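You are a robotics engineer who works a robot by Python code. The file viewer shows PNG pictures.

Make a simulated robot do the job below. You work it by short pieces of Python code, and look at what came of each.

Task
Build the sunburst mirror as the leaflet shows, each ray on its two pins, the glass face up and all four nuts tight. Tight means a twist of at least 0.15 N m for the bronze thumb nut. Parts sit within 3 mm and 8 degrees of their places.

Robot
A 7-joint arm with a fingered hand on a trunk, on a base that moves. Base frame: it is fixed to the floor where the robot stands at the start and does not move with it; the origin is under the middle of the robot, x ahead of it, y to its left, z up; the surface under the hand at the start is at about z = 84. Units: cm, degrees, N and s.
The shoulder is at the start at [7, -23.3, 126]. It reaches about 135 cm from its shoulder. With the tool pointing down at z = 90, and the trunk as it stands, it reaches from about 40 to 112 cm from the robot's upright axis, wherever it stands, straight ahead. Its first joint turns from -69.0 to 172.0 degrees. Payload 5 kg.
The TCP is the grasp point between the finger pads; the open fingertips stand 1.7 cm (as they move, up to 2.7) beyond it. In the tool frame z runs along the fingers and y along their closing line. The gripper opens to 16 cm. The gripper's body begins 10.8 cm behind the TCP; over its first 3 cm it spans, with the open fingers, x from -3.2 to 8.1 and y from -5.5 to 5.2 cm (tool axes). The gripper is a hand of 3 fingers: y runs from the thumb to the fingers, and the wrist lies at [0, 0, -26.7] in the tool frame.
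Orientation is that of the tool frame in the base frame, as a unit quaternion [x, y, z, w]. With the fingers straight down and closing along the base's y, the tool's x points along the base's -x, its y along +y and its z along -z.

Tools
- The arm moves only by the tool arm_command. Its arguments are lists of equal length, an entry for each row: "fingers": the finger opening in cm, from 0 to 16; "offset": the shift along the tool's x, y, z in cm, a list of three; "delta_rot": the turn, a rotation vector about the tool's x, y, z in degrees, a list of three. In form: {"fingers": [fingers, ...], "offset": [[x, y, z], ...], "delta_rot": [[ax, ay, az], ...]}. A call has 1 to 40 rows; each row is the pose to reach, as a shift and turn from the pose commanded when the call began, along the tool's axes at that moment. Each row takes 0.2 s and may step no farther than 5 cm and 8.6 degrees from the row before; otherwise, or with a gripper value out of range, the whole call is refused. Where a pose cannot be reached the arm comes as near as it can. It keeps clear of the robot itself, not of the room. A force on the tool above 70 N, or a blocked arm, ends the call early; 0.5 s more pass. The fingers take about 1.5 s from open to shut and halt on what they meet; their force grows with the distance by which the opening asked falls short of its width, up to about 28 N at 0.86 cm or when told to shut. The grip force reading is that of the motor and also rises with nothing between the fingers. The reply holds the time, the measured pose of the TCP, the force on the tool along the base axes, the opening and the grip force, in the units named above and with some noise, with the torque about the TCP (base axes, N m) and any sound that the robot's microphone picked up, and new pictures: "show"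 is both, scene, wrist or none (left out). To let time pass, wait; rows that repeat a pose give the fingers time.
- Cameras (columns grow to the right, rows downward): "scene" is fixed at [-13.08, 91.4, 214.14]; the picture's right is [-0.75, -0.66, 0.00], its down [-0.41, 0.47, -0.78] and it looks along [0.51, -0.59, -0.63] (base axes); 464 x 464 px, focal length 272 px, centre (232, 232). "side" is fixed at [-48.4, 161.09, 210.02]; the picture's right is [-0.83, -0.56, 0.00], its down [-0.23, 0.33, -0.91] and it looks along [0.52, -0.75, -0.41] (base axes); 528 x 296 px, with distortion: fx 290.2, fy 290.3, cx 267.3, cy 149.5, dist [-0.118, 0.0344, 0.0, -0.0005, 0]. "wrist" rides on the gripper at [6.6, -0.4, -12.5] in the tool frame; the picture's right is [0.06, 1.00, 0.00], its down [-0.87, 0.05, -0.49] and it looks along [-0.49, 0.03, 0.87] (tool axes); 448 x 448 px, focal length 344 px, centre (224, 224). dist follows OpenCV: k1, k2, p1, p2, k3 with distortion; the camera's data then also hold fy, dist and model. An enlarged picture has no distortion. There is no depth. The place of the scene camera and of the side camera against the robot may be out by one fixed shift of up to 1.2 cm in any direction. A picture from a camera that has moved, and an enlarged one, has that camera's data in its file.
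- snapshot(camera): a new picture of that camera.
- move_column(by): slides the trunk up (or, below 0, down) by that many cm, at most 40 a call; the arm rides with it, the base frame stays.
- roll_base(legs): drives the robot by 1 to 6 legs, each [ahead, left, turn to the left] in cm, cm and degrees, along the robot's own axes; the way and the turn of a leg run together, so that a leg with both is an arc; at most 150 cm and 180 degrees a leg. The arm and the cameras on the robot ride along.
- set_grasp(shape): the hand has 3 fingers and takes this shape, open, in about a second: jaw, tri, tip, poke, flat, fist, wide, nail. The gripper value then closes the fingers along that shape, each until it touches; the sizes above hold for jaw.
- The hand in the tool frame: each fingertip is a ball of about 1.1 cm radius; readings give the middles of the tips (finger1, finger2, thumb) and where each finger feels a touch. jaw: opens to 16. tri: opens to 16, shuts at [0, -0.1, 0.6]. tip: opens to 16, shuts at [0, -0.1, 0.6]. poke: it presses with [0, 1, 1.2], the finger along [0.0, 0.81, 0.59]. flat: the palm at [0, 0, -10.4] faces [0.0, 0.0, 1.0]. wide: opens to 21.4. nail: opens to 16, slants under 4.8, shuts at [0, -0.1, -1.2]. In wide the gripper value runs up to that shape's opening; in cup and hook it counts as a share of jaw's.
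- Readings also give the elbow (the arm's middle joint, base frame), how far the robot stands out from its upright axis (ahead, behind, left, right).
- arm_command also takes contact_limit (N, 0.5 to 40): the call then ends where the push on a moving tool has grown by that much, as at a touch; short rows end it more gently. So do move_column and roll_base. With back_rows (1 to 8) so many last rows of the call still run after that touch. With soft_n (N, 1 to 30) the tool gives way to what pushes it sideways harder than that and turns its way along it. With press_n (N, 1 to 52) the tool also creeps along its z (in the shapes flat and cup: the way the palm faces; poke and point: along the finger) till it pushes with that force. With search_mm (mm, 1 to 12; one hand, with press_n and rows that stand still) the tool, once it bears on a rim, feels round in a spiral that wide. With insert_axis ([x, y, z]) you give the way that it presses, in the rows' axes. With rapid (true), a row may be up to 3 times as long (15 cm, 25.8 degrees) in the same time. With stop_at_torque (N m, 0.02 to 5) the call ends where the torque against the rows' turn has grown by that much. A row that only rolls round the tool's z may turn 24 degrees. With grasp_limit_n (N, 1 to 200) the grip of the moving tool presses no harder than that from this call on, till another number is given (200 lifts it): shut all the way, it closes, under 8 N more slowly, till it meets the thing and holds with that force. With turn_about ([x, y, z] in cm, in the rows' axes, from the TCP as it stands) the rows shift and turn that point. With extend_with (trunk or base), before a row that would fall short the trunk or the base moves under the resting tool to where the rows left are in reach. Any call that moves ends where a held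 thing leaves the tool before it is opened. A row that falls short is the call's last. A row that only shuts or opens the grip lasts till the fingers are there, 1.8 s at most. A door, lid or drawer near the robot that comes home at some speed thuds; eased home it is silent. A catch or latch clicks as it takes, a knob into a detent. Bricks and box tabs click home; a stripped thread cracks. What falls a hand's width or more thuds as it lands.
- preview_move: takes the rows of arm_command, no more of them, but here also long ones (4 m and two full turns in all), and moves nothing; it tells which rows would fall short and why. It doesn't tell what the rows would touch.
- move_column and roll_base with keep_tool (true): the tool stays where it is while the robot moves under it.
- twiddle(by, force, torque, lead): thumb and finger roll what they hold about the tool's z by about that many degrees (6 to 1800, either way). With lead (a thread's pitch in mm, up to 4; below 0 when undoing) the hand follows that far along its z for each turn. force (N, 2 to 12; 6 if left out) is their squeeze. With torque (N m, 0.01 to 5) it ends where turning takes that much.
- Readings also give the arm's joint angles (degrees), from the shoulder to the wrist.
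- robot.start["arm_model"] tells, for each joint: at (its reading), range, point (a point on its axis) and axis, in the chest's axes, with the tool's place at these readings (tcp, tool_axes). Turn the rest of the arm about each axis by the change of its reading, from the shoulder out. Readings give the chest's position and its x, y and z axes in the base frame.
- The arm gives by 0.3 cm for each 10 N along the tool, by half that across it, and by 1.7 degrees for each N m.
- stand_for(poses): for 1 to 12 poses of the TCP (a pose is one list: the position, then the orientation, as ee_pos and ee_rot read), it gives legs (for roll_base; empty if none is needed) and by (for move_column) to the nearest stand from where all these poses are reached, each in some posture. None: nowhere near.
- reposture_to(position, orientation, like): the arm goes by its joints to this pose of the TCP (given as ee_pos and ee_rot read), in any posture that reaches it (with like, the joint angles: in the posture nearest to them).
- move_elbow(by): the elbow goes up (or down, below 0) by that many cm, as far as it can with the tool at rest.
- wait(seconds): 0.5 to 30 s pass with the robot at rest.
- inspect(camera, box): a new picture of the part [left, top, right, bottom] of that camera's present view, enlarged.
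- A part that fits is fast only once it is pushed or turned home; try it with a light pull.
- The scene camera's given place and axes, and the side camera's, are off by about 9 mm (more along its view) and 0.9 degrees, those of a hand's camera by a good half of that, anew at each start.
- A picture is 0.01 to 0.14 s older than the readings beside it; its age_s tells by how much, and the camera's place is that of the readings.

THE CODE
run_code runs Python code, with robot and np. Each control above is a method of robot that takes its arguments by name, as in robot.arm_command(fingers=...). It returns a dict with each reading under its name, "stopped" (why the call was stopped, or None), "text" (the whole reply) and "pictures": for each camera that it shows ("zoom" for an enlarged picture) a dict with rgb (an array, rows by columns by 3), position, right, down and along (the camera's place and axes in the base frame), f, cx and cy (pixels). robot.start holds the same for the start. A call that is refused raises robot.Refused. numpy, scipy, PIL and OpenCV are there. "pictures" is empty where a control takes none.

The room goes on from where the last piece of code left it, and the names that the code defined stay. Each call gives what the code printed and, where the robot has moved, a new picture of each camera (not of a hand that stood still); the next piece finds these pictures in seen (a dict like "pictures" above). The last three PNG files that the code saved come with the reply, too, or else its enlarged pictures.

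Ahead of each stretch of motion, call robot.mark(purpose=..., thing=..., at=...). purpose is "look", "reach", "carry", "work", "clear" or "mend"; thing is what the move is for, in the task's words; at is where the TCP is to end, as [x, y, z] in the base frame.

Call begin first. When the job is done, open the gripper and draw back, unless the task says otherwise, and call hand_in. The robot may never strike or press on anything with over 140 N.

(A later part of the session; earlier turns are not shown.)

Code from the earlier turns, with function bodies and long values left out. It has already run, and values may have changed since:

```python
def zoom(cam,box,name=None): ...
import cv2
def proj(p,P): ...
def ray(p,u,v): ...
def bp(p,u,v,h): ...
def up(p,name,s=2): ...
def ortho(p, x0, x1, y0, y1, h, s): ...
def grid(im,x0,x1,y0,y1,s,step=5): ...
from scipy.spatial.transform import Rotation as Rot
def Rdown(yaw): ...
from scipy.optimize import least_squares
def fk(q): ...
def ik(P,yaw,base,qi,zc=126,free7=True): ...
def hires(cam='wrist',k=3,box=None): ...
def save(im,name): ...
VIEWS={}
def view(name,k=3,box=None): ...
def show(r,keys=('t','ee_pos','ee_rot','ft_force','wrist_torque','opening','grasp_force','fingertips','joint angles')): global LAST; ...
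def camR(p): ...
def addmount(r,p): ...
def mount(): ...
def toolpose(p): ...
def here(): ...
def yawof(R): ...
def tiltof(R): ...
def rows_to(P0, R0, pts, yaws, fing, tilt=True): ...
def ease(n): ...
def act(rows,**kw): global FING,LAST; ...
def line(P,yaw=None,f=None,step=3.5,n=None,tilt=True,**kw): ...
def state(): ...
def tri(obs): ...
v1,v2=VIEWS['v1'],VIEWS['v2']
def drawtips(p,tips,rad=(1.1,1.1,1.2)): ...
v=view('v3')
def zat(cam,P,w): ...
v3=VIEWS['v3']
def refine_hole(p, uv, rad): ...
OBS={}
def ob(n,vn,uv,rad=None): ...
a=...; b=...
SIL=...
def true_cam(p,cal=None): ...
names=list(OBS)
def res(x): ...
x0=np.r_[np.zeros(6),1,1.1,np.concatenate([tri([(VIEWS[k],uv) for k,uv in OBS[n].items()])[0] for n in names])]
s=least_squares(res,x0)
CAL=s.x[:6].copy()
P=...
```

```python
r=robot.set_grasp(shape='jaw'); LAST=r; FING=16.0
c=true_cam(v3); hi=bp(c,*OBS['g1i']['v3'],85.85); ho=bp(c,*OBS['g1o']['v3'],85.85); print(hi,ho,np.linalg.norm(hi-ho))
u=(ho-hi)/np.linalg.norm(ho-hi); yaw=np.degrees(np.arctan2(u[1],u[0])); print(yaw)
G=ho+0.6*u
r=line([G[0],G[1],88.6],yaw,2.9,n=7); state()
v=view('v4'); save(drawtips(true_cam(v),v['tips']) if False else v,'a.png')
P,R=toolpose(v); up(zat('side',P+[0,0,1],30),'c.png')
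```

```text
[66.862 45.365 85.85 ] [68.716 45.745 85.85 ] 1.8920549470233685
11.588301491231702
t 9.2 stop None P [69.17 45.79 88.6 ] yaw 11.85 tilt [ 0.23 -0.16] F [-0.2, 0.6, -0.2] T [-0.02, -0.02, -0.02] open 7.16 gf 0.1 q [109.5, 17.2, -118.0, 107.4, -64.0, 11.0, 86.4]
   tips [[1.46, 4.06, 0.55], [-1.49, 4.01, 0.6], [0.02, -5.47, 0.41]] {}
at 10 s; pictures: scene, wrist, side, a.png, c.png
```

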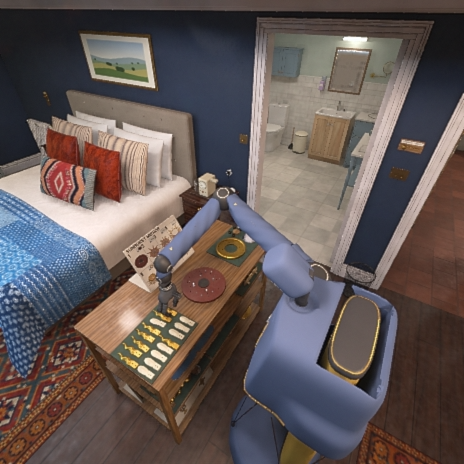

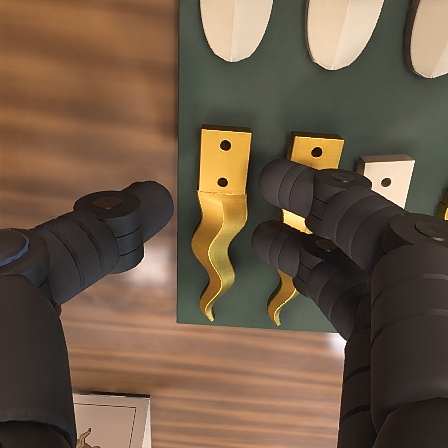

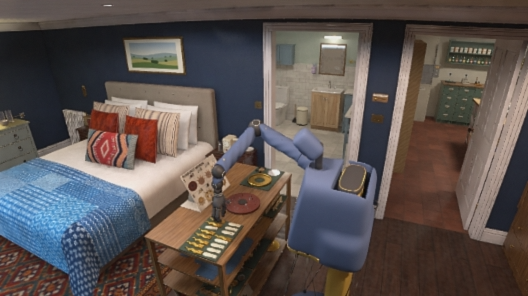

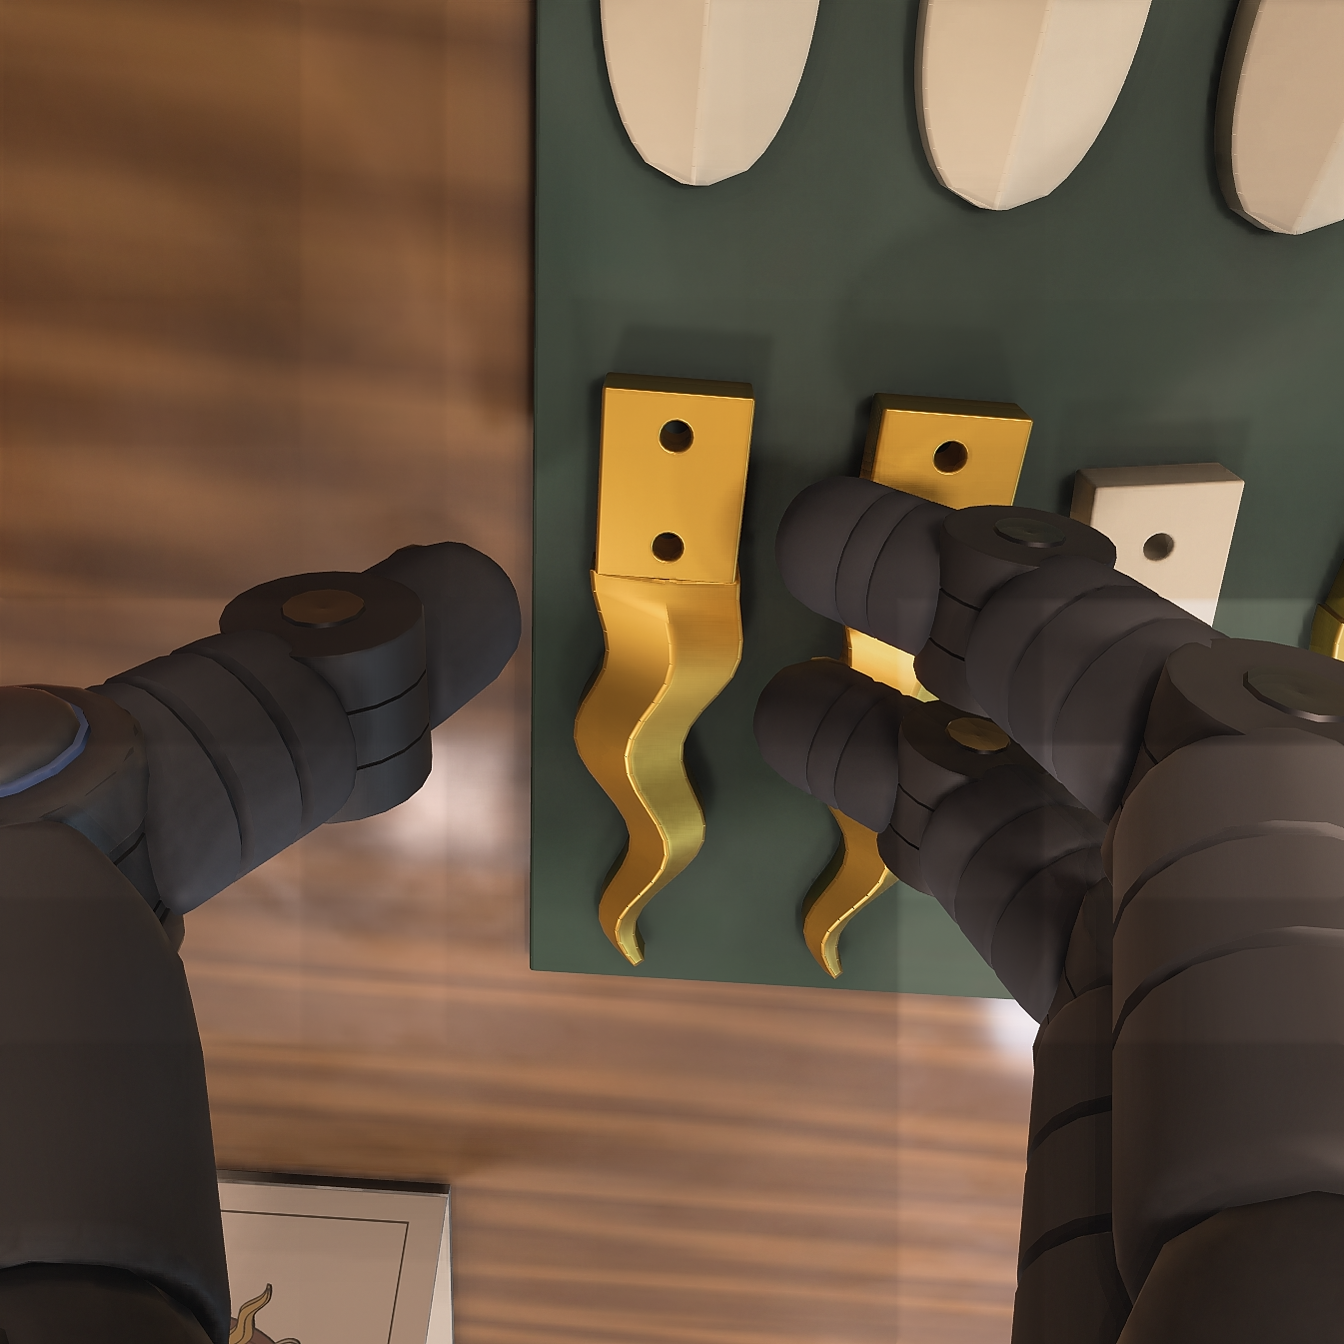

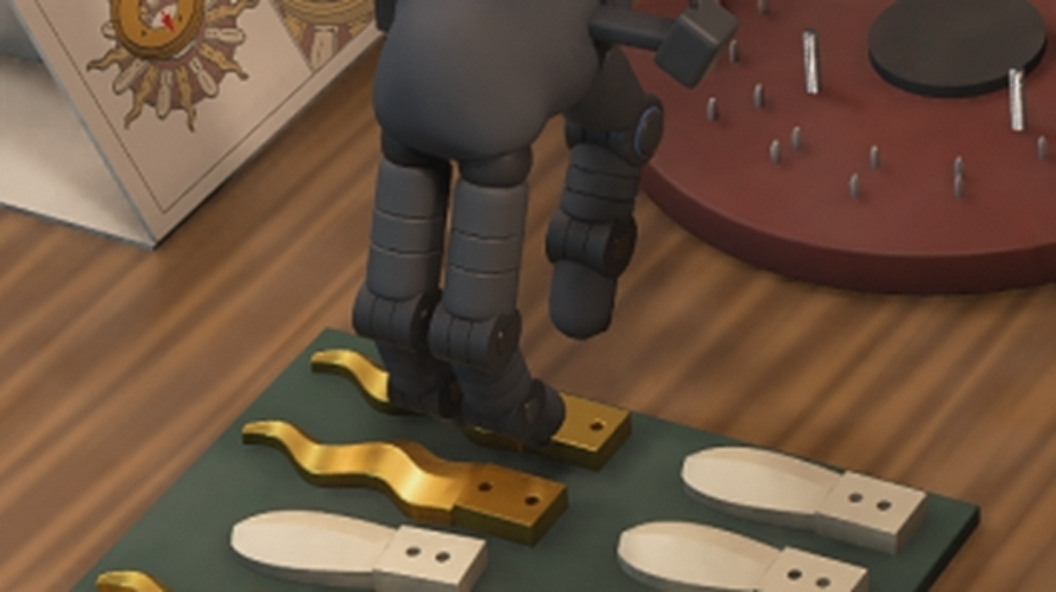

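```python
r=robot.wait(seconds=0.5); LAST=r; print(r['text']); state()
v4=VIEWS['v4']; v4['tips']=np.array(r['fingertips'])
ob('g1o','v4',(668,547),15); ob('g1i','v4',(676,436),16); ob('g2i','v4',(951,457),16); ob('c1i','v4',(1159,547),14)
ob('mat','v4',(531,968)); ob('leaf','v4',(450,1186))
SIL+=[('v4',0,(776,547)),('v4',0,(838,476)),('v4',1,(753,718)),('v4',1,(815,659)),('v4',2,(521,612)),('v4',2,(450,542))]
def res(x):
    cams={k:true_cam(VIEWS[k],x[:6]) for k in ['v1','v2','v3','v4']}; out=[]
    for i,n in enumerate(names):
        for k,uv in OBS[n].items(): out+=list((proj(cams[k],x[8+3*i:11+3*i])-uv)/1.0)
    for k,j,uv in SIL:
        P,R=toolpose(VIEWS[k]); c=P+R@VIEWS[k]['tips'][j]-cams[k]['position']; d=ray(cams[k],*uv)
        out.append((np.linalg.norm(np.cross(c,d))-x[6+(j==2)])/0.05)
    out+=list(x[:3]/0.4)+list(x[3:6]/0.4)+[(x[6]-1.0)/0.1,(x[7]-1.1)/0.1]
    return np.array(out)
s=least_squares(res,s.x); print(s.x[:8]); print(s.fun.round(1))
for i,n in enumerate(names): print(n,s.x[8+3*i:11+3*i])
CAL=s.x[:6].copy()
for k,uv in [('v4',(1028,532)),('v4',(323,607))]:
    c=true_cam(VIEWS[k]); P,R=toolpose(VIEWS[k]); o=R.T@(c['position']-P); d=R.T@ray(c,*uv)
    x=2.75 if uv[0]>600 else 1.4
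    print(k,o+d*(x-o[0])/d[0])
```

```text
t: 10.3
ee_pos: [69.12, 45.81, 88.59]
ee_rot: [-0.103, 0.995, -0.001, 0.001]
ft_force: [-1.0, -0.6, 0.5]
mean force: [0.04, 0.27, 0.04]
wrist_torque: [-0.03, -0.05, 0.02]
opening: 2.76
grasp_force: 0.1
shape: jaw
fingertips: [[1.42, 1.99, 0.52], [-1.43, 1.97, 0.48], [0.0, -2.18, 0.32]]
joint angles: [109.5, 17.2, -118.0, 107.4, -64.0, 11.0, 86.4]
elbow: [64.61, 7.21, 142.58]
trunk travel left (down, up): [-65.0, 29.0]
robot x, y, heading: [0.34, 32.71, 9.9]
stands out: [74.6, 28.0, 28.0, 45.7]
chest position: [0.77, 32.84, 125.86]
chest axes: [[0.9849, 0.1732, -0.0049], [-0.1732, 0.9849, 0.0024], [0.0052, -0.0015, 1.0]]
t 10.3 stop None P [69.16 45.8  88.61] yaw 11.84 tilt [ 0.21 -0.15] F [-1.0, -0.6, 0.5] T [-0.03, -0.05, 0.02] open 2.76 gf 0.1 q [109.5, 17.2, -118.0, 107.4, -64.0, 11.0, 86.4]
   tips [[1.42, 1.99, 0.52], [-1.43, 1.97, 0.48], [0.0, -2.18, 0.32]] {'mean force': [0.04, 0.27, 0.04]}
g1o v4 [668.077 547.315] [29.3 32.1]
g1i v4 [676.65  436.624] [32.7 33.7]
g2i v4 [950.742 457.282] [30.4 35.3]
c1i v4 [1158.585  547.169] [25.8 32.6]
[ 0.678  0.345 -2.774  0.296 -0.325 -0.469  0.853  0.914]
[ 1.2  1.7  0.7  0.1 -1.2 -0.7 -0.1 -0.3  0.8  0.8 -1.  -0.3  0.4 -0.3  0.8  0.4 -0.5 -0.3  0.4  0.6 -1.2 -0.7  0.8  0.3 -0.2  0.7 -0.9 -1.   0.9  0.5 -0.3
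  0.3 -0.7 -1.3  0.4 -0.3  0.3  1.1 -2.5  1.   2.  -4.2  1.2  0.6 -1.   1.9 -0.3 -0.5  0.3  0.4 -0.  -0.1  0.   0.1 -0.3 -0.5  0.3  0.5 -0.2 -0.2  0.1  0.2
 -0.6 -1.   0.5  0.9 -0.4 -0.7  0.4  0.6 -2.7  3.8  0.8  0.5  1.6 -0.9  0.8 -4.6  5.1 -5.1  4.9 -7.1 -5.3  3.2  1.5  1.2 -7.4  8.   1.7  0.9 -6.9  0.7 -0.8
 -1.2 -1.5 -1.9]
g1o [68.6   45.858 87.793]
g1i [66.761 45.489 87.734]
g2o [67.721 50.166 87.832]
g2i [65.865 49.784 87.8  ]
c1i [66.358 53.766 87.734]
mat [79.822 45.777 86.844]
leaf [89.32  45.387 86.23 ]
p0 [74.636 27.402 88.908]
p1 [75.509 29.086 88.937]
p2 [77.373 25.684 89.054]
p3 [78.208 26.372 89.058]
p4 [71.593 28.727 88.835]
p5 [71.686 29.845 88.902]
v4 [ 2.75   4.544 -3.209]
v4 [ 1.4   -4.08  -3.856]
at 10 s; pictures: scene, wrist, side
```

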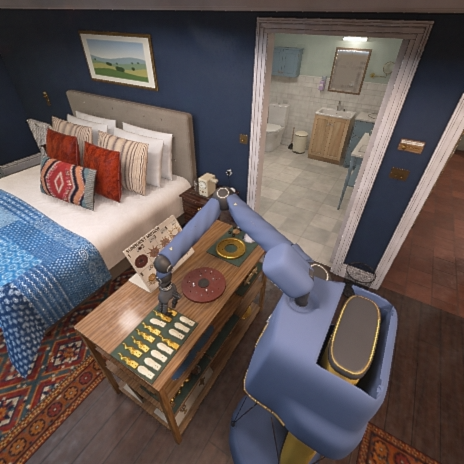

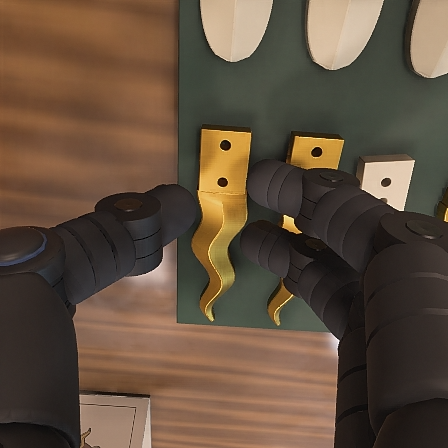

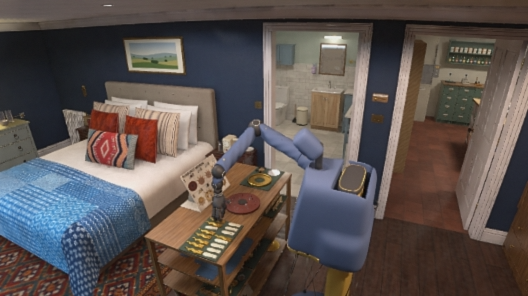

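```python
SIL=SIL[:12]
s=least_squares(res,np.r_[np.zeros(6),1,1.1,np.concatenate([tri([(VIEWS[k],uv) for k,uv in OBS[n].items()])[0] for n in names])]); print(s.x[:8]); CAL=s.x[:6].copy()
for i,n in enumerate(names): print(n,s.x[8+3*i:11+3*i])
def drawtips(p,tips,rad=(1.1,1.1,1.2)):
    im=p['rgb'].copy(); P,R=toolpose(p); q=true_cam(p)
    for t,rr in zip(tips,rad):
        c=P+R@np.array(t); d=c-q['position']; L=np.linalg.norm(d); d/=L
        e1=np.cross(d,[0,1,0.3]); e1/=np.linalg.norm(e1); e2=np.cross(d,e1)
        th=np.linspace(0,2*np.pi,60)[:,None]
        pts=q['position']+d*(L-rr*rr/L)+rr*np.sqrt(1-rr*rr/L/L)*(np.cos(th)*e1+np.sin(th)*e2)
        cv2.polylines(im,[np.round(proj(q,pts)).astype(np.int32)],True,(0,255,0),1)
    return im
v=view('v5',3,[75,75,375,375]); save(drawtips(v,v['tips']),'a.png')
P,R=toolpose(v); up(zat('side',P+[0,0,1],30),'c.png')
```

```text
[ 0.618  0.161 -0.75   0.266 -0.471 -0.587  1.113  1.142]
g1o [68.741 45.719 85.773]
g1i [66.904 45.346 85.701]
g2o [67.87  50.057 85.733]
g2i [66.002 49.653 85.745]
c1i [66.488 53.645 85.685]
mat [79.966 45.661 84.858]
leaf [89.464 45.291 84.27 ]
p0 [74.812 27.278 86.902]
p1 [75.682 28.963 86.935]
p2 [77.551 25.566 87.055]
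p3 [78.384 26.256 87.061]
p4 [71.768 28.596 86.821]
p5 [71.858 29.713 86.889]
at 10 s; pictures: a.png, c.png
```

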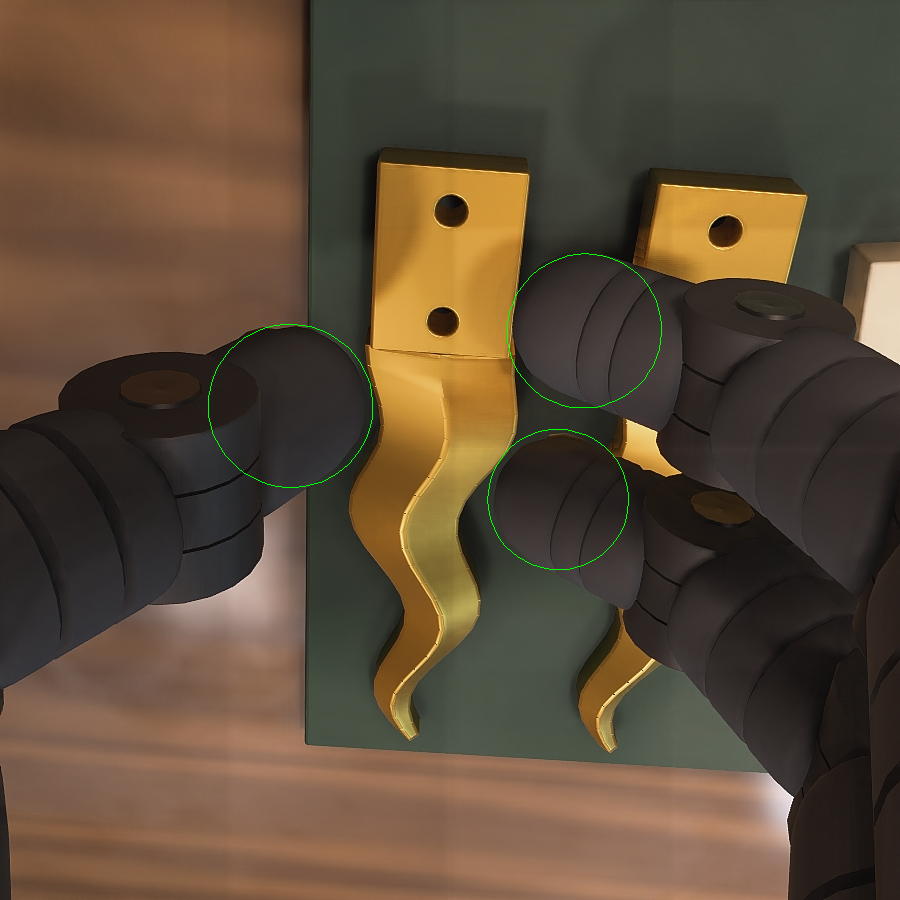

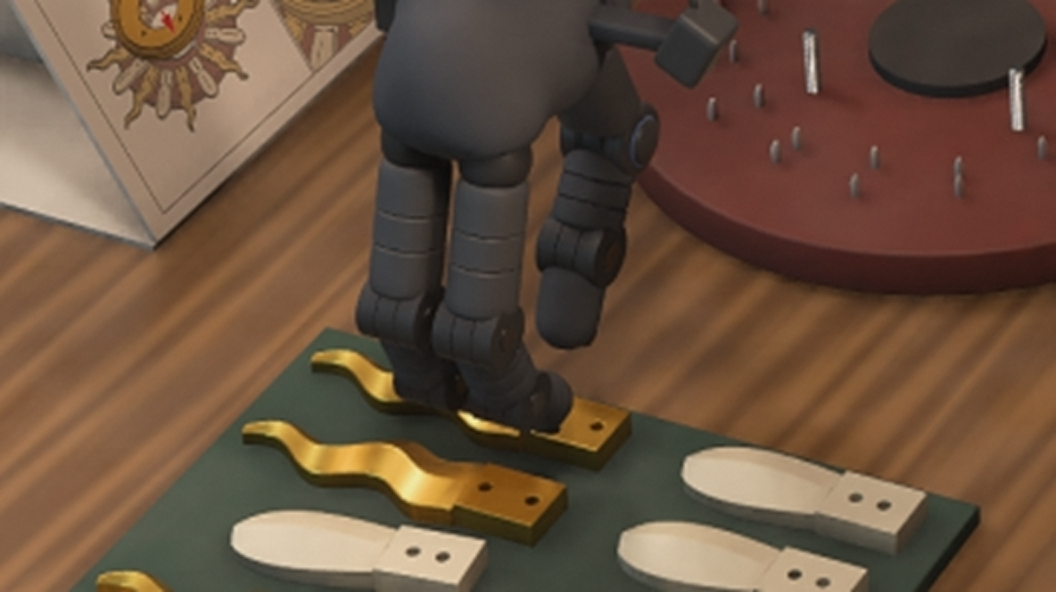

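```python
r=robot.wait(seconds=1.0); LAST=r; state()
```

```text
t 11.3 stop None P [69.16 45.8  88.6 ] yaw 11.84 tilt [ 0.2  -0.14] F [0.2, 0.2, -0.3] T [0.01, 0.01, -0.01] open 2.93 gf 0.1 q [109.5, 17.2, -118.0, 107.4, -64.0, 11.0, 86.4]
   tips [[1.44, 2.53, 0.57], [-1.47, 2.55, 0.59], [-0.03, -2.6, 0.54]] {'mean force': [-0.24, 0.06, 0.36]}
at 11 s; pictures: scene, wrist, side
```

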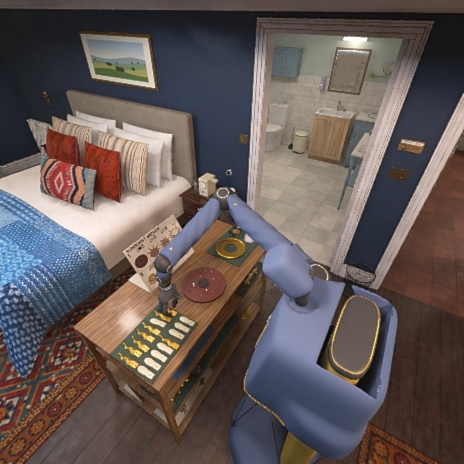

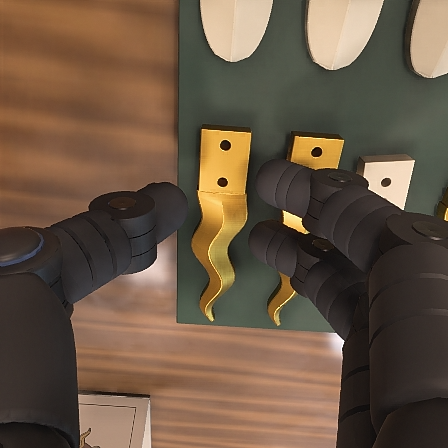

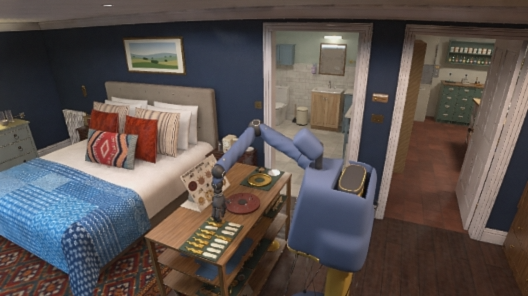

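```python
c=true_cam(v4); hi=bp(c,*OBS['g1i']['v4'],85.7); ho=bp(c,*OBS['g1o']['v4'],85.7); print(hi,ho,np.linalg.norm(hi-ho))
u=(ho-hi)/np.linalg.norm(ho-hi); n_=np.array([-u[1],u[0],0]); yaw=np.degrees(np.arctan2(u[1],u[0])); print(yaw)
G=ho+0.6*u-0.22*n_
P0,R0=here()
zs=[88.0,87.5,87.1,86.9,86.7,86.5,86.3,86.1,85.9,85.7]
rows=rows_to(P0,R0,[[G[0],G[1],z] for z in zs],[yaw-yawof(R0)]*len(zs),[2.9]*len(zs))
r=act(rows,contact_limit=2.5); print(r['text']); state()
v=view('v6',3,[75,75,375,375]); save(drawtips(v,v['tips']),'a.png')
```

```text
[66.914 45.338 85.7  ] [68.78  45.727 85.7  ] 1.906239999290917
11.769952154873767
t: 13.2
ee_pos: [69.5, 45.68, 86.78]
ee_rot: [-0.102, 0.995, -0.001, 0.0]
ft_force: [-0.3, 0.1, 0.0]
wrist_torque: [0.02, 0.03, -0.02]
opening: 2.93
grasp_force: 0.1
shape: jaw
fingertips: [[1.44, 2.53, 0.57], [-1.47, 2.55, 0.59], [-0.03, -2.6, 0.54]]
joint angles: [108.0, 17.2, -118.4, 106.6, -63.5, 9.9, 85.7]
elbow: [65.21, 7.06, 141.11]
joints allow a turn about the tool's z of: [90.0, -270.0]
trunk travel left (down, up): [-65.0, 29.0]
robot x, y, heading: [0.34, 32.71, 9.9]
stands out: [75.0, 28.0, 28.0, 45.7]
chest position: [0.77, 32.84, 125.86]
chest axes: [[0.9849, 0.1733, -0.0049], [-0.1733, 0.9849, 0.0023], [0.0052, -0.0014, 1.0]]
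stopped in row 7: the force on the tool changed by as much as was asked; the commanded pose now lies on the row's line, as far along as the tool got
t 13.2 stop stopped in row 7: the force on the tool changed by as much as was asked; the commanded pose now lies on the row's line, as far along as the tool got P [69.42 45.61 86.85] yaw 11.77 tilt [ 0.04 -0.07] F [-0.3, 0.1, 0.0] T [0.02, 0.03, -0.02] open 2.93 gf 0.1 q [108.0, 17.2, -118.4, 106.6, -63.5, 9.9, 85.7]
   tips [[1.44, 2.53, 0.57], [-1.47, 2.55, 0.59], [-0.03, -2.6, 0.54]] {}
at 13 s; pictures: scene, wrist, side, a.png
```

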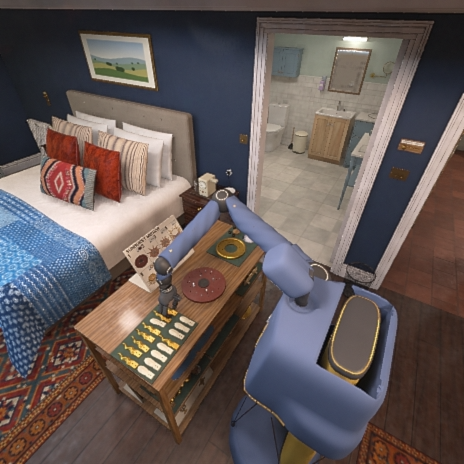

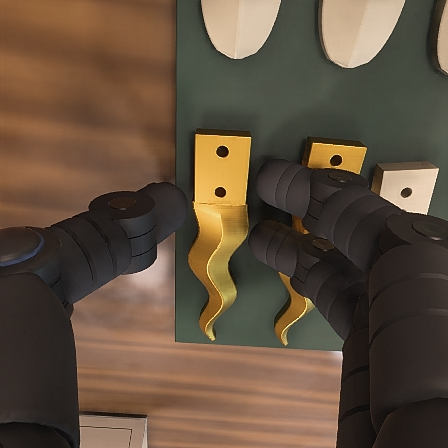

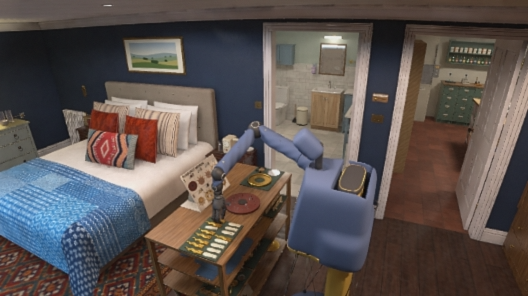

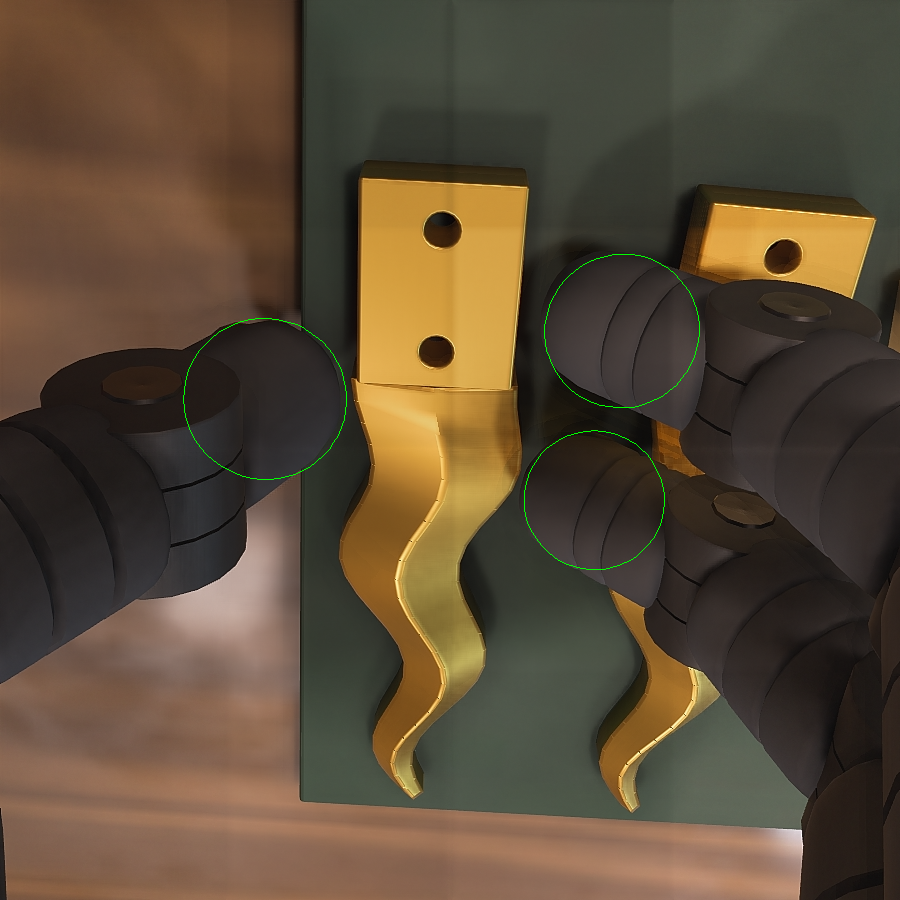

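```python
v6=VIEWS['v6']
def intool(p,uv,h):
    c=true_cam(p); P,R=toolpose(p); X=bp(c,*uv,h); return X,R.T@(X-P)
for n,uv,rad in [('i',(442,229),18),('o',(436,351),17),('2i',(783,256),18)]:
    uv,sz=refine_hole(v6,uv,rad); print(n,uv,sz,*intool(v6,uv,85.7))
for uv in [(361,179),(527,186),(516,386),(358,383),(714,203),(875,218)]: print(uv,*intool(v6,uv,85.7))
for h in (84.7,84.9,85.1): print(h,intool(v6,(525,168),h)[1],intool(v6,(700,184),h)[1])
a=hires('wrist',6,[180,120,330,270]); save(a,'a.png')
P,R=toolpose(v6); up(zat('side',P+[0,0,1],30),'c.png')
```

```text
i [442.85  230.249] (36.20049285888672, 38.13519287109375) [66.938 44.958 85.7  ] [ 2.56  -0.131  1.148]
o [436.649 352.166] (32.40778350830078, 35.33792495727539) [68.804 45.388 85.7  ] [ 0.645 -0.09   1.149]
2i [783.154 257.166] (32.894962310791016, 39.19771194458008) [65.961 49.803 85.7  ] [2.527 4.811 1.142]
(361, 179) [66.545 43.659 85.7  ] [ 3.21  -1.323  1.149]
(527, 186) [65.998 45.917 85.7  ] [3.284 1.    1.146]
(516, 386) [69.016 46.726 85.7  ] [0.164 1.176 1.147]
(358, 383) [69.647 44.358 85.7  ] [ 0.03  -1.271  1.151]
(714, 203) [65.5   48.525 85.7  ] [3.24  3.655 1.143]
(875, 218) [65.07  50.803 85.7  ] [3.196 5.972 1.14 ]
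84.7 [3.275 1.033 2.146] [3.232 3.666 2.143]
84.9 [3.326 1.015 1.946] [3.284 3.614 1.943]
85.1 [3.378 0.997 1.746] [3.336 3.562 1.743]
at 13 s; pictures: a.png, c.png
```

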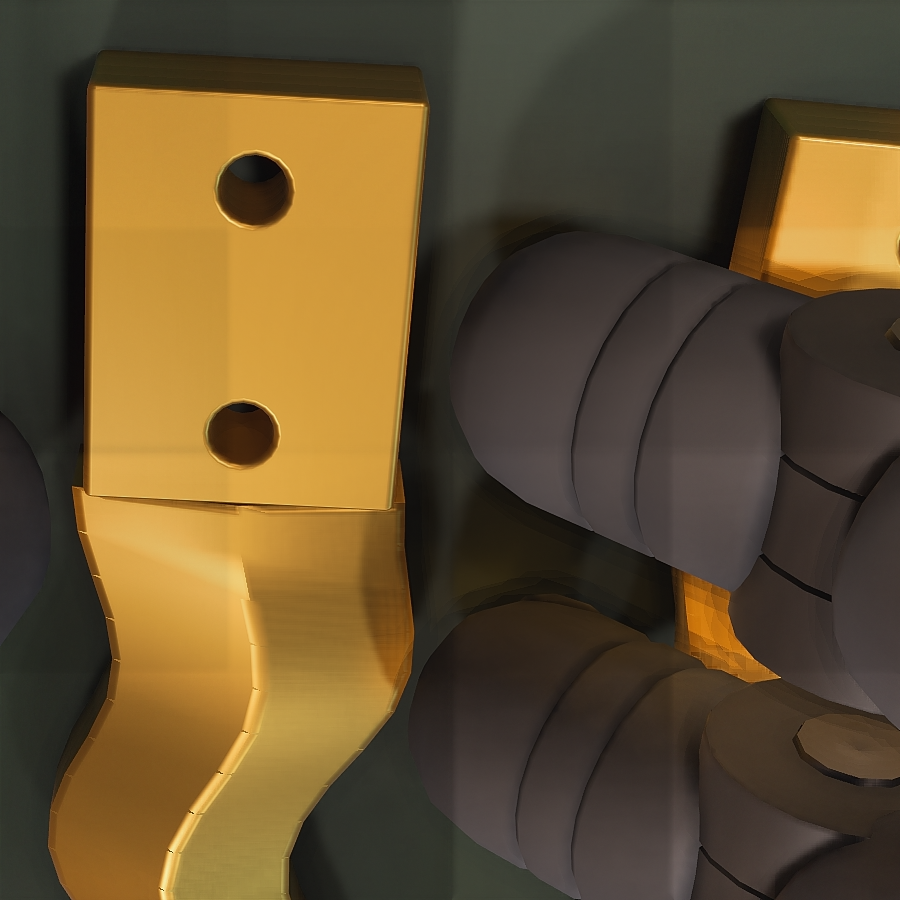

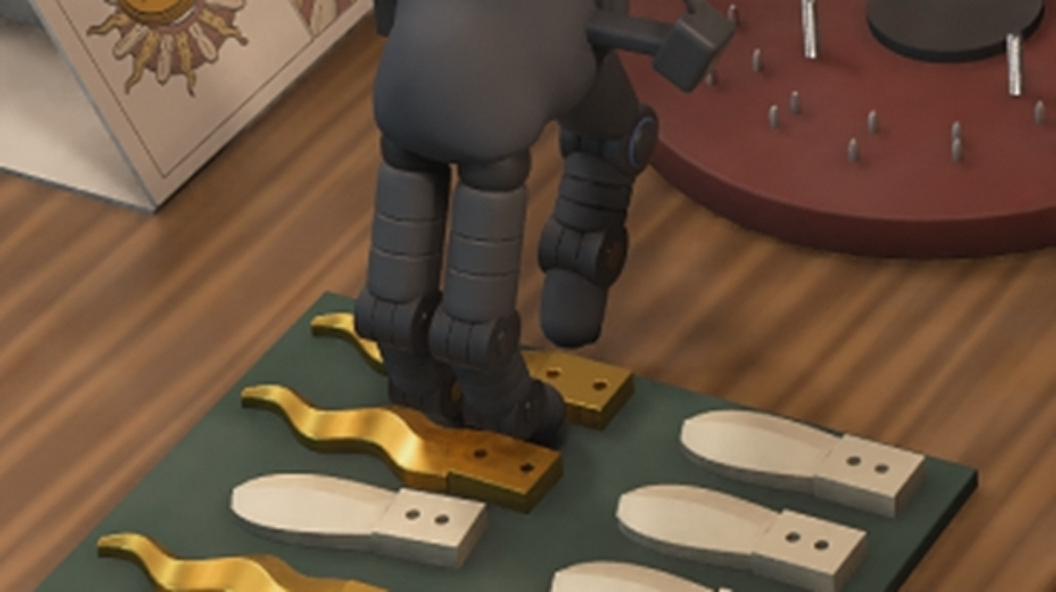

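```python
P0,R0=here()
n_=R0[:,1]
T=P0-0.1*n_; T[2]=86.62
r=act(rows_to(P0,R0,[T,T,T,T],[0.8]*4,[2.9,0,0,0]),grasp_limit_n=10); print(r['text']); state()
v=view('v7',3,[75,75,375,375]); save(drawtips(v,v['tips']),'a.png')
```

```text
t: 14.6
ee_pos: [69.46, 45.7, 86.63]
ee_rot: [-0.109, 0.994, 0.001, -0.001]
ft_force: [-0.9, 0.3, 3.9]
wrist_torque: [0.01, -0.01, -0.03]
opening: 2.06
grasp_force: 4.7
shape: jaw
fingertips: [[1.51, 2.03, 0.6], [-1.48, 2.13, 0.67], [0.05, -2.21, 0.56]]
touch: [[1.56, 1.23, 0.79], [-1.4, 1.35, 1.16], [0.0, -1.27, 0.89]]
joint angles: [107.9, 17.2, -118.5, 106.6, -63.4, 9.9, 84.8]
elbow: [65.11, 7.39, 141.04]
joints allow a turn about the tool's z of: [90.0, -260.0]
trunk travel left (down, up): [-65.0, 29.0]
robot x, y, heading: [0.34, 32.71, 9.9]
stands out: [75.0, 28.0, 28.0, 45.8]
chest position: [0.87, 32.95, 125.9]
chest axes: [[0.9849, 0.1732, -0.0047], [-0.1732, 0.9849, 0.0023], [0.005, -0.0015, 1.0]]
t 14.6 stop None P [69.48 45.71 86.6 ] yaw 12.43 tilt [-0.13  0.13] F [-0.9, 0.3, 3.9] T [0.01, -0.01, -0.03] open 2.06 gf 4.7 q [107.9, 17.2, -118.5, 106.6, -63.4, 9.9, 84.8]
   tips [[1.51, 2.03, 0.6], [-1.48, 2.13, 0.67], [0.05, -2.21, 0.56]] {'touch': [[1.56, 1.23, 0.79], [-1.4, 1.35, 1.16], [0.0, -1.27, 0.89]]}
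at 15 s; pictures: scene, wrist, side, a.png
```

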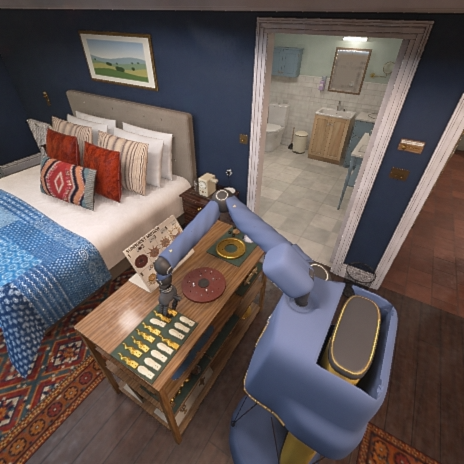

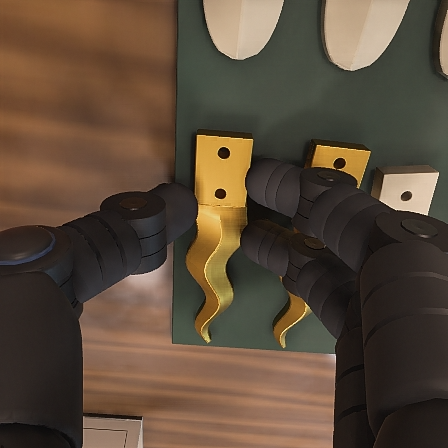

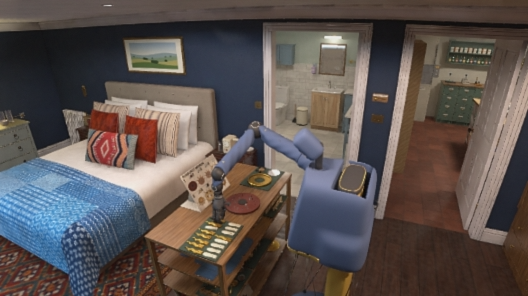

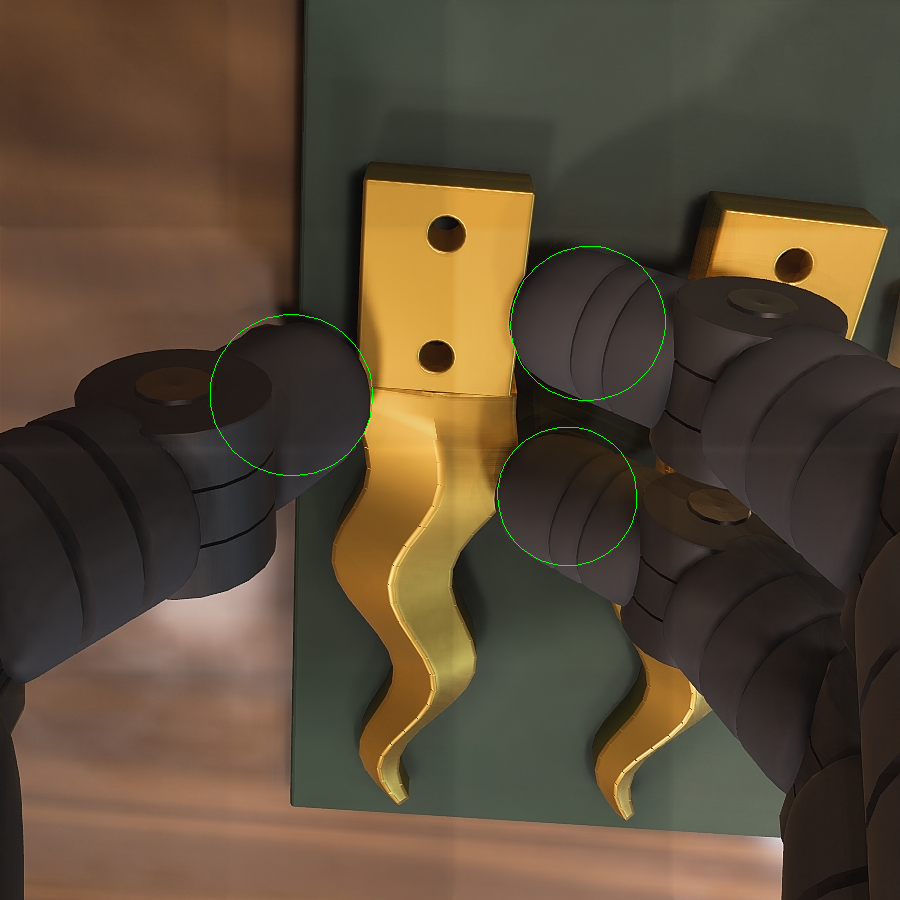

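```python
PL=dict(cx=71.2,cy=20.0,ph=13.0,z=86.9,rgi=8.1,rgo=10.0,rci=8.9,rco=10.0)
def pins(PL):
    out=[]
    for k in range(16):
        a=np.radians(PL['ph']+22.5*k)
        for rr in ((PL['rgi'],PL['rgo']) if k%2==0 else (PL['rci'],PL['rco'])):
            out.append([PL['cx']+rr*np.cos(a),PL['cy']+rr*np.sin(a),PL['z']])
    return np.array(out)
def findtip(p,uv,rad,win):
    u0,v0=int(uv[0]),int(uv[1]); m=int(win+3*rad+3); H,W=p['rgb'].shape[:2]
    if u0<2*rad or v0<2*rad or u0>W-2*rad or v0>H-2*rad: return None,0
    pad=cv2.copyMakeBorder(p['rgb'],m,m,m,m,cv2.BORDER_REPLICATE)
    g=pad[v0:v0+2*m+1,u0:u0+2*m+1,1].astype(np.float32)
    n=int(np.ceil(1.8*rad)); yy,xx=np.mgrid[-n:n+1,-n:n+1]; d=np.hypot(xx,yy)
    a=np.clip(rad*0.9+.5-d,0,1); b=np.clip(d-rad*1.1,0,1)*np.clip(rad*1.7+.5-d,0,1); K=(a/a.sum()-b/b.sum()).astype(np.float32)
    f=cv2.filter2D(g,-1,K); yy,xx=np.mgrid[-m:m+1,-m:m+1]; f2=np.where(np.hypot(xx,yy)<=win,f,-1e3)
    j,i=np.unravel_index(f2.argmax(),f.shape)
    sx=0.5*(f[j,i-1]-f[j,i+1])/(f[j,i-1]-2*f[j,i]+f[j,i+1]-1e-6); sy=0.5*(f[j-1,i]-f[j+1,i])/(f[j-1,i]-2*f[j,i]+f[j+1,i]-1e-6)
    return np.array([u0-m+i+.5+np.clip(sx,-1,1),v0-m+j+.5+np.clip(sy,-1,1)]),float(f[j,i])
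man={'v1':[(621,3),(659,18),(553,110),(603,158),(479,195),(497,230),(372,211),(383,276),(262,207),(256,244),(158,131),(127,184),(56,35),(26,54)],
     'v2':[(95,152),(177,147),(129,303),(174,319),(77,411),(143,459),(11,495),(40,530)]}
for k in man:
    c=true_cam(VIEWS[k])
    for uv in man[k]:
        q,sc=findtip(VIEWS[k],uv,3,4)
        if q is None: continue
        X=bp(c,*q,86.9); print(k,q,round(sc),X[:2],np.hypot(X[0]-71.2,X[1]-20).round(2),np.degrees(np.arctan2(X[1]-20,X[0]-71.2)).round(1))
```

```text
v1 [658.45   17.189] 128 [71.856 29.708] 9.73 86.1
v1 [553.398 109.274] 122 [74.799 27.294] 8.13 63.7
v1 [603.082 158.164] 121 [75.687 28.964] 10.02 63.4
v1 [477.312 195.632] 120 [77.61  25.507] 8.45 40.7
v1 [495.605 231.078] 120 [78.453 26.203] 9.54 40.5
v1 [369.802 210.752] 110 [78.828 22.409] 8.0 17.5
v1 [381.526 276.779] 121 [80.64  22.963] 9.89 17.4
v1 [259.858 207.155] 98 [79.548 19.169] 8.39 -5.7
v1 [254.432 243.792] 97 [80.641 19.062] 9.49 -5.7
v1 [156.579 131.422] 85 [78.224 16.123] 8.02 -28.9
v1 [125.819 184.038] 81 [79.893 15.235] 9.91 -28.7
v1 [54.558 34.253] 72 [76.434 13.323] 8.48 -51.9
v1 [24.654 53.572] 77 [77.129 12.48 ] 9.58 -51.7
v2 [ 94.637 150.798] 63 [68.462 27.893] 8.35 109.1
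v2 [176.129 146.316] 65 [67.911 29.707] 10.25 108.7
v2 [128.561 303.721] 79 [71.736 28.61 ] 8.63 86.4
v2 [174.27  319.512] 89 [71.845 29.703] 9.72 86.2
v2 [ 76.486 410.728] 89 [74.798 27.271] 8.11 63.7
v2 [143.559 459.056] 93 [75.699 28.95 ] 10.02 63.3
v2 [ 11.148 495.432] 94 [77.62  25.476] 8.44 40.5
v2 [ 39.46  529.932] 93 [78.469 26.165] 9.53 40.3
at 15 s; pictures: none, as the robot has not moved
```

```python
PINOBS={}  # view -> {index: uv}
PL.update(ph=18.0,rci=8.5,rco=9.6)
for k in man:
    c=true_cam(VIEWS[k]); PINOBS[k]={}
    for uv in man[k]:
        q,sc=findtip(VIEWS[k],uv,3,4)
        if q is None: continue
        X=bp(c,*q,86.9); j=int(np.argmin(np.linalg.norm(pins(PL)-X,axis=1))); PINOBS[k][j]=q
keys=list(PL)
def resP(x):
    pl=dict(zip(keys,x)); Pn=pins(pl); out=[]
    for k,o in PINOBS.items():
        c=true_cam(VIEWS[k])
        for j,uv in o.items(): out+=list(proj(c,Pn[j])-uv)
    return np.array(out)
s_=least_squares(resP,[PL[k] for k in keys]); PL=dict(zip(keys,s_.x)); print({k:round(v,3) for k,v in PL.items()}, s_.fun.std())
def carry(P,dyaw,zup,f=None,lift=2.5,step=4.2,rot=8.0,tail=0,fstart=0.0):
    """rise, travel and sink in one flowing path; dyaw is turned on the way"""
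    P0,R0=here(); P=np.array(P,float); f=FING if f is None else f
    s=np.linspace(0,1,600); D=np.linalg.norm((P-P0)[:2])
    sm=lambda a:np.clip(a,0,1)**2*(3-2*np.clip(a,0,1))
    h=sm((s-0.10)/0.86)
    z=P0[2]+(zup-P0[2])*(1-(1-np.clip(s/0.26,0,1))**2)+(P[2]-zup)*sm((s-0.72)/0.28)
    pts=np.c_[P0[0]+(P[0]-P0[0])*h,P0[1]+(P[1]-P0[1])*h,z]; ya=dyaw*h
    ds=np.maximum(np.linalg.norm(np.diff(pts,axis=0),axis=1)/step,np.abs(np.diff(ya))/rot)
    ds=np.maximum(ds,np.abs(np.diff(z))/np.where(s[1:]<0.1,1.5,2.5))
    L=np.r_[0,np.cumsum(ds+0.004)]; n=int(np.ceil(L[-1]))
    si=np.interp(np.arange(1,n+1)/n*L[-1],L,s)
    Pn=np.stack([np.interp(si,s,pts[:,i]) for i in range(3)],1); Y=np.interp(si,s,ya)
    F=FING+(f-FING)*np.clip((si-fstart)/(0.6-fstart),0,1)
    Pn=list(Pn)+[Pn[-1]]*tail; Y=list(Y)+[Y[-1]]*tail; F=list(F)+[F[-1]]*tail
    return rows_to(P0,R0,Pn,Y,F)
def slot(k,rr):
    a=np.radians(PL['ph']+22.5*k); return np.array([PL['cx']+rr*np.cos(a),PL['cy']+rr*np.sin(a)]),PL['ph']+22.5*k
xy,a=slot(0,PL['rgo']+0.6); P0,R0=here()
rows=carry([*xy,89.8],a-yawof(R0),91.5); print(len(rows['offset']),rows)
print(robot.preview_move(**rows)['text'])
```

```text
{'cx': np.float64(70.917), 'cy': np.float64(19.993), 'ph': np.float64(17.078), 'z': np.float64(86.925), 'rgi': np.float64(8.267), 'rgo': np.float64(10.163), 'rci': np.float64(8.661), 'rco': np.float64(9.757)} 0.4696034911496489
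12 {'fingers': [0.0, 0.0, 0.0, 0.0, 0.0, 0.0, 0.0, 0.0, 0.0, 0.0, 0.0, 0.0], 'offset': [[0.002, 0.003, -1.255], [0.004, 0.007, -2.488], [-0.056, -0.225, -4.017], [-0.643, -2.411, -4.907], [-1.412, -5.275, -4.916], [-2.215, -8.263, -4.926], [-3.031, -11.301, -4.935], [-3.849, -14.349, -4.945], [-4.662, -17.373, -4.954], [-5.456, -20.329, -4.952], [-6.189, -23.055, -4.382], [-6.591, -24.548, -3.277]], 'delta_rot': [[0.013, -0.008, -0.0], [0.026, -0.016, -0.0], [0.039, -0.024, -0.045], [0.052, -0.032, -0.459], [0.066, -0.039, -1.0], [0.079, -0.046, -1.565], [0.092, -0.053, -2.14], [0.106, -0.06, -2.716], [0.119, -0.068, -3.288], [0.132, -0.075, -3.847], [0.145, -0.083, -4.362], [0.158, -0.091, -4.644]]}
every row is in reach
fingertips at the last pose, as now bent (base frame): [[79.2, 24.5, 89.2], [82.0, 25.4, 89.2], [81.8, 20.9, 89.3]]
at 15 s; pictures: scene, wrist, side
```

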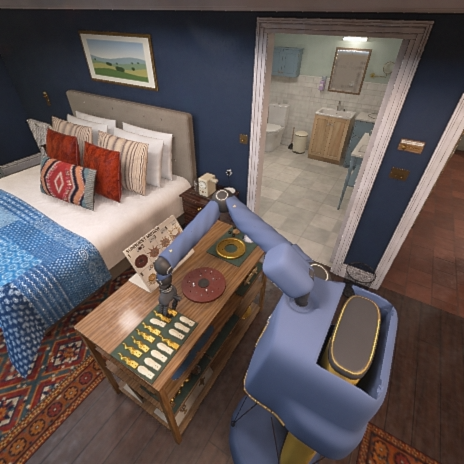

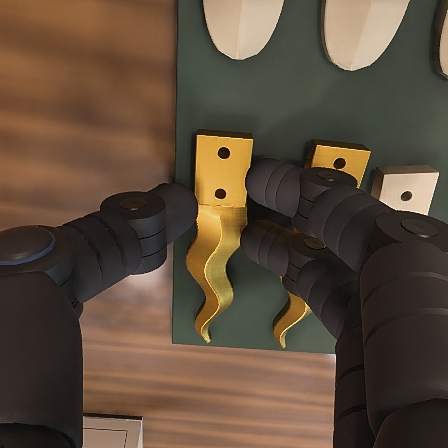

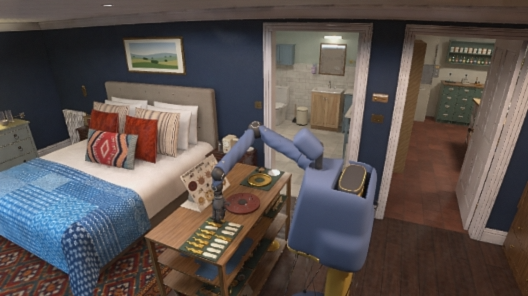

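```python
robot.mark(purpose='carry',thing='gold ray',at=[*map(float,xy),87.9])
r=act(rows); state(); print(r.get('touch'))
v=view('h0',3); im=v['rgb'].copy(); c=true_cam(v)
for q in proj(c,pins(PL)): cv2.circle(im,(int(q[0]),int(q[1])),10,(0,255,0),1)
save(im,'a.png')
P,R=toolpose(v); up(zat('side',P+[0,0,-1],30),'c.png')
```

```text
t 15.6 stop stopped in row 3: the held thing left the tool; the commanded pose is now the measured one P [69.55 45.62 88.35] yaw 12.55 tilt [-0.07  0.1 ] F [0.9, 0.3, -0.1] T [-0.01, -0.01, -0.01] open 0.73 gf 0.0 q [108.7, 17.7, -117.3, 106.8, -64.6, 10.9, 84.8]
   tips [[1.49, 1.27, 0.67], [-1.45, 1.52, 0.59], [0.06, -1.51, 0.51]] {}
None
at 16 s; pictures: scene, wrist, side, a.png, c.png
```

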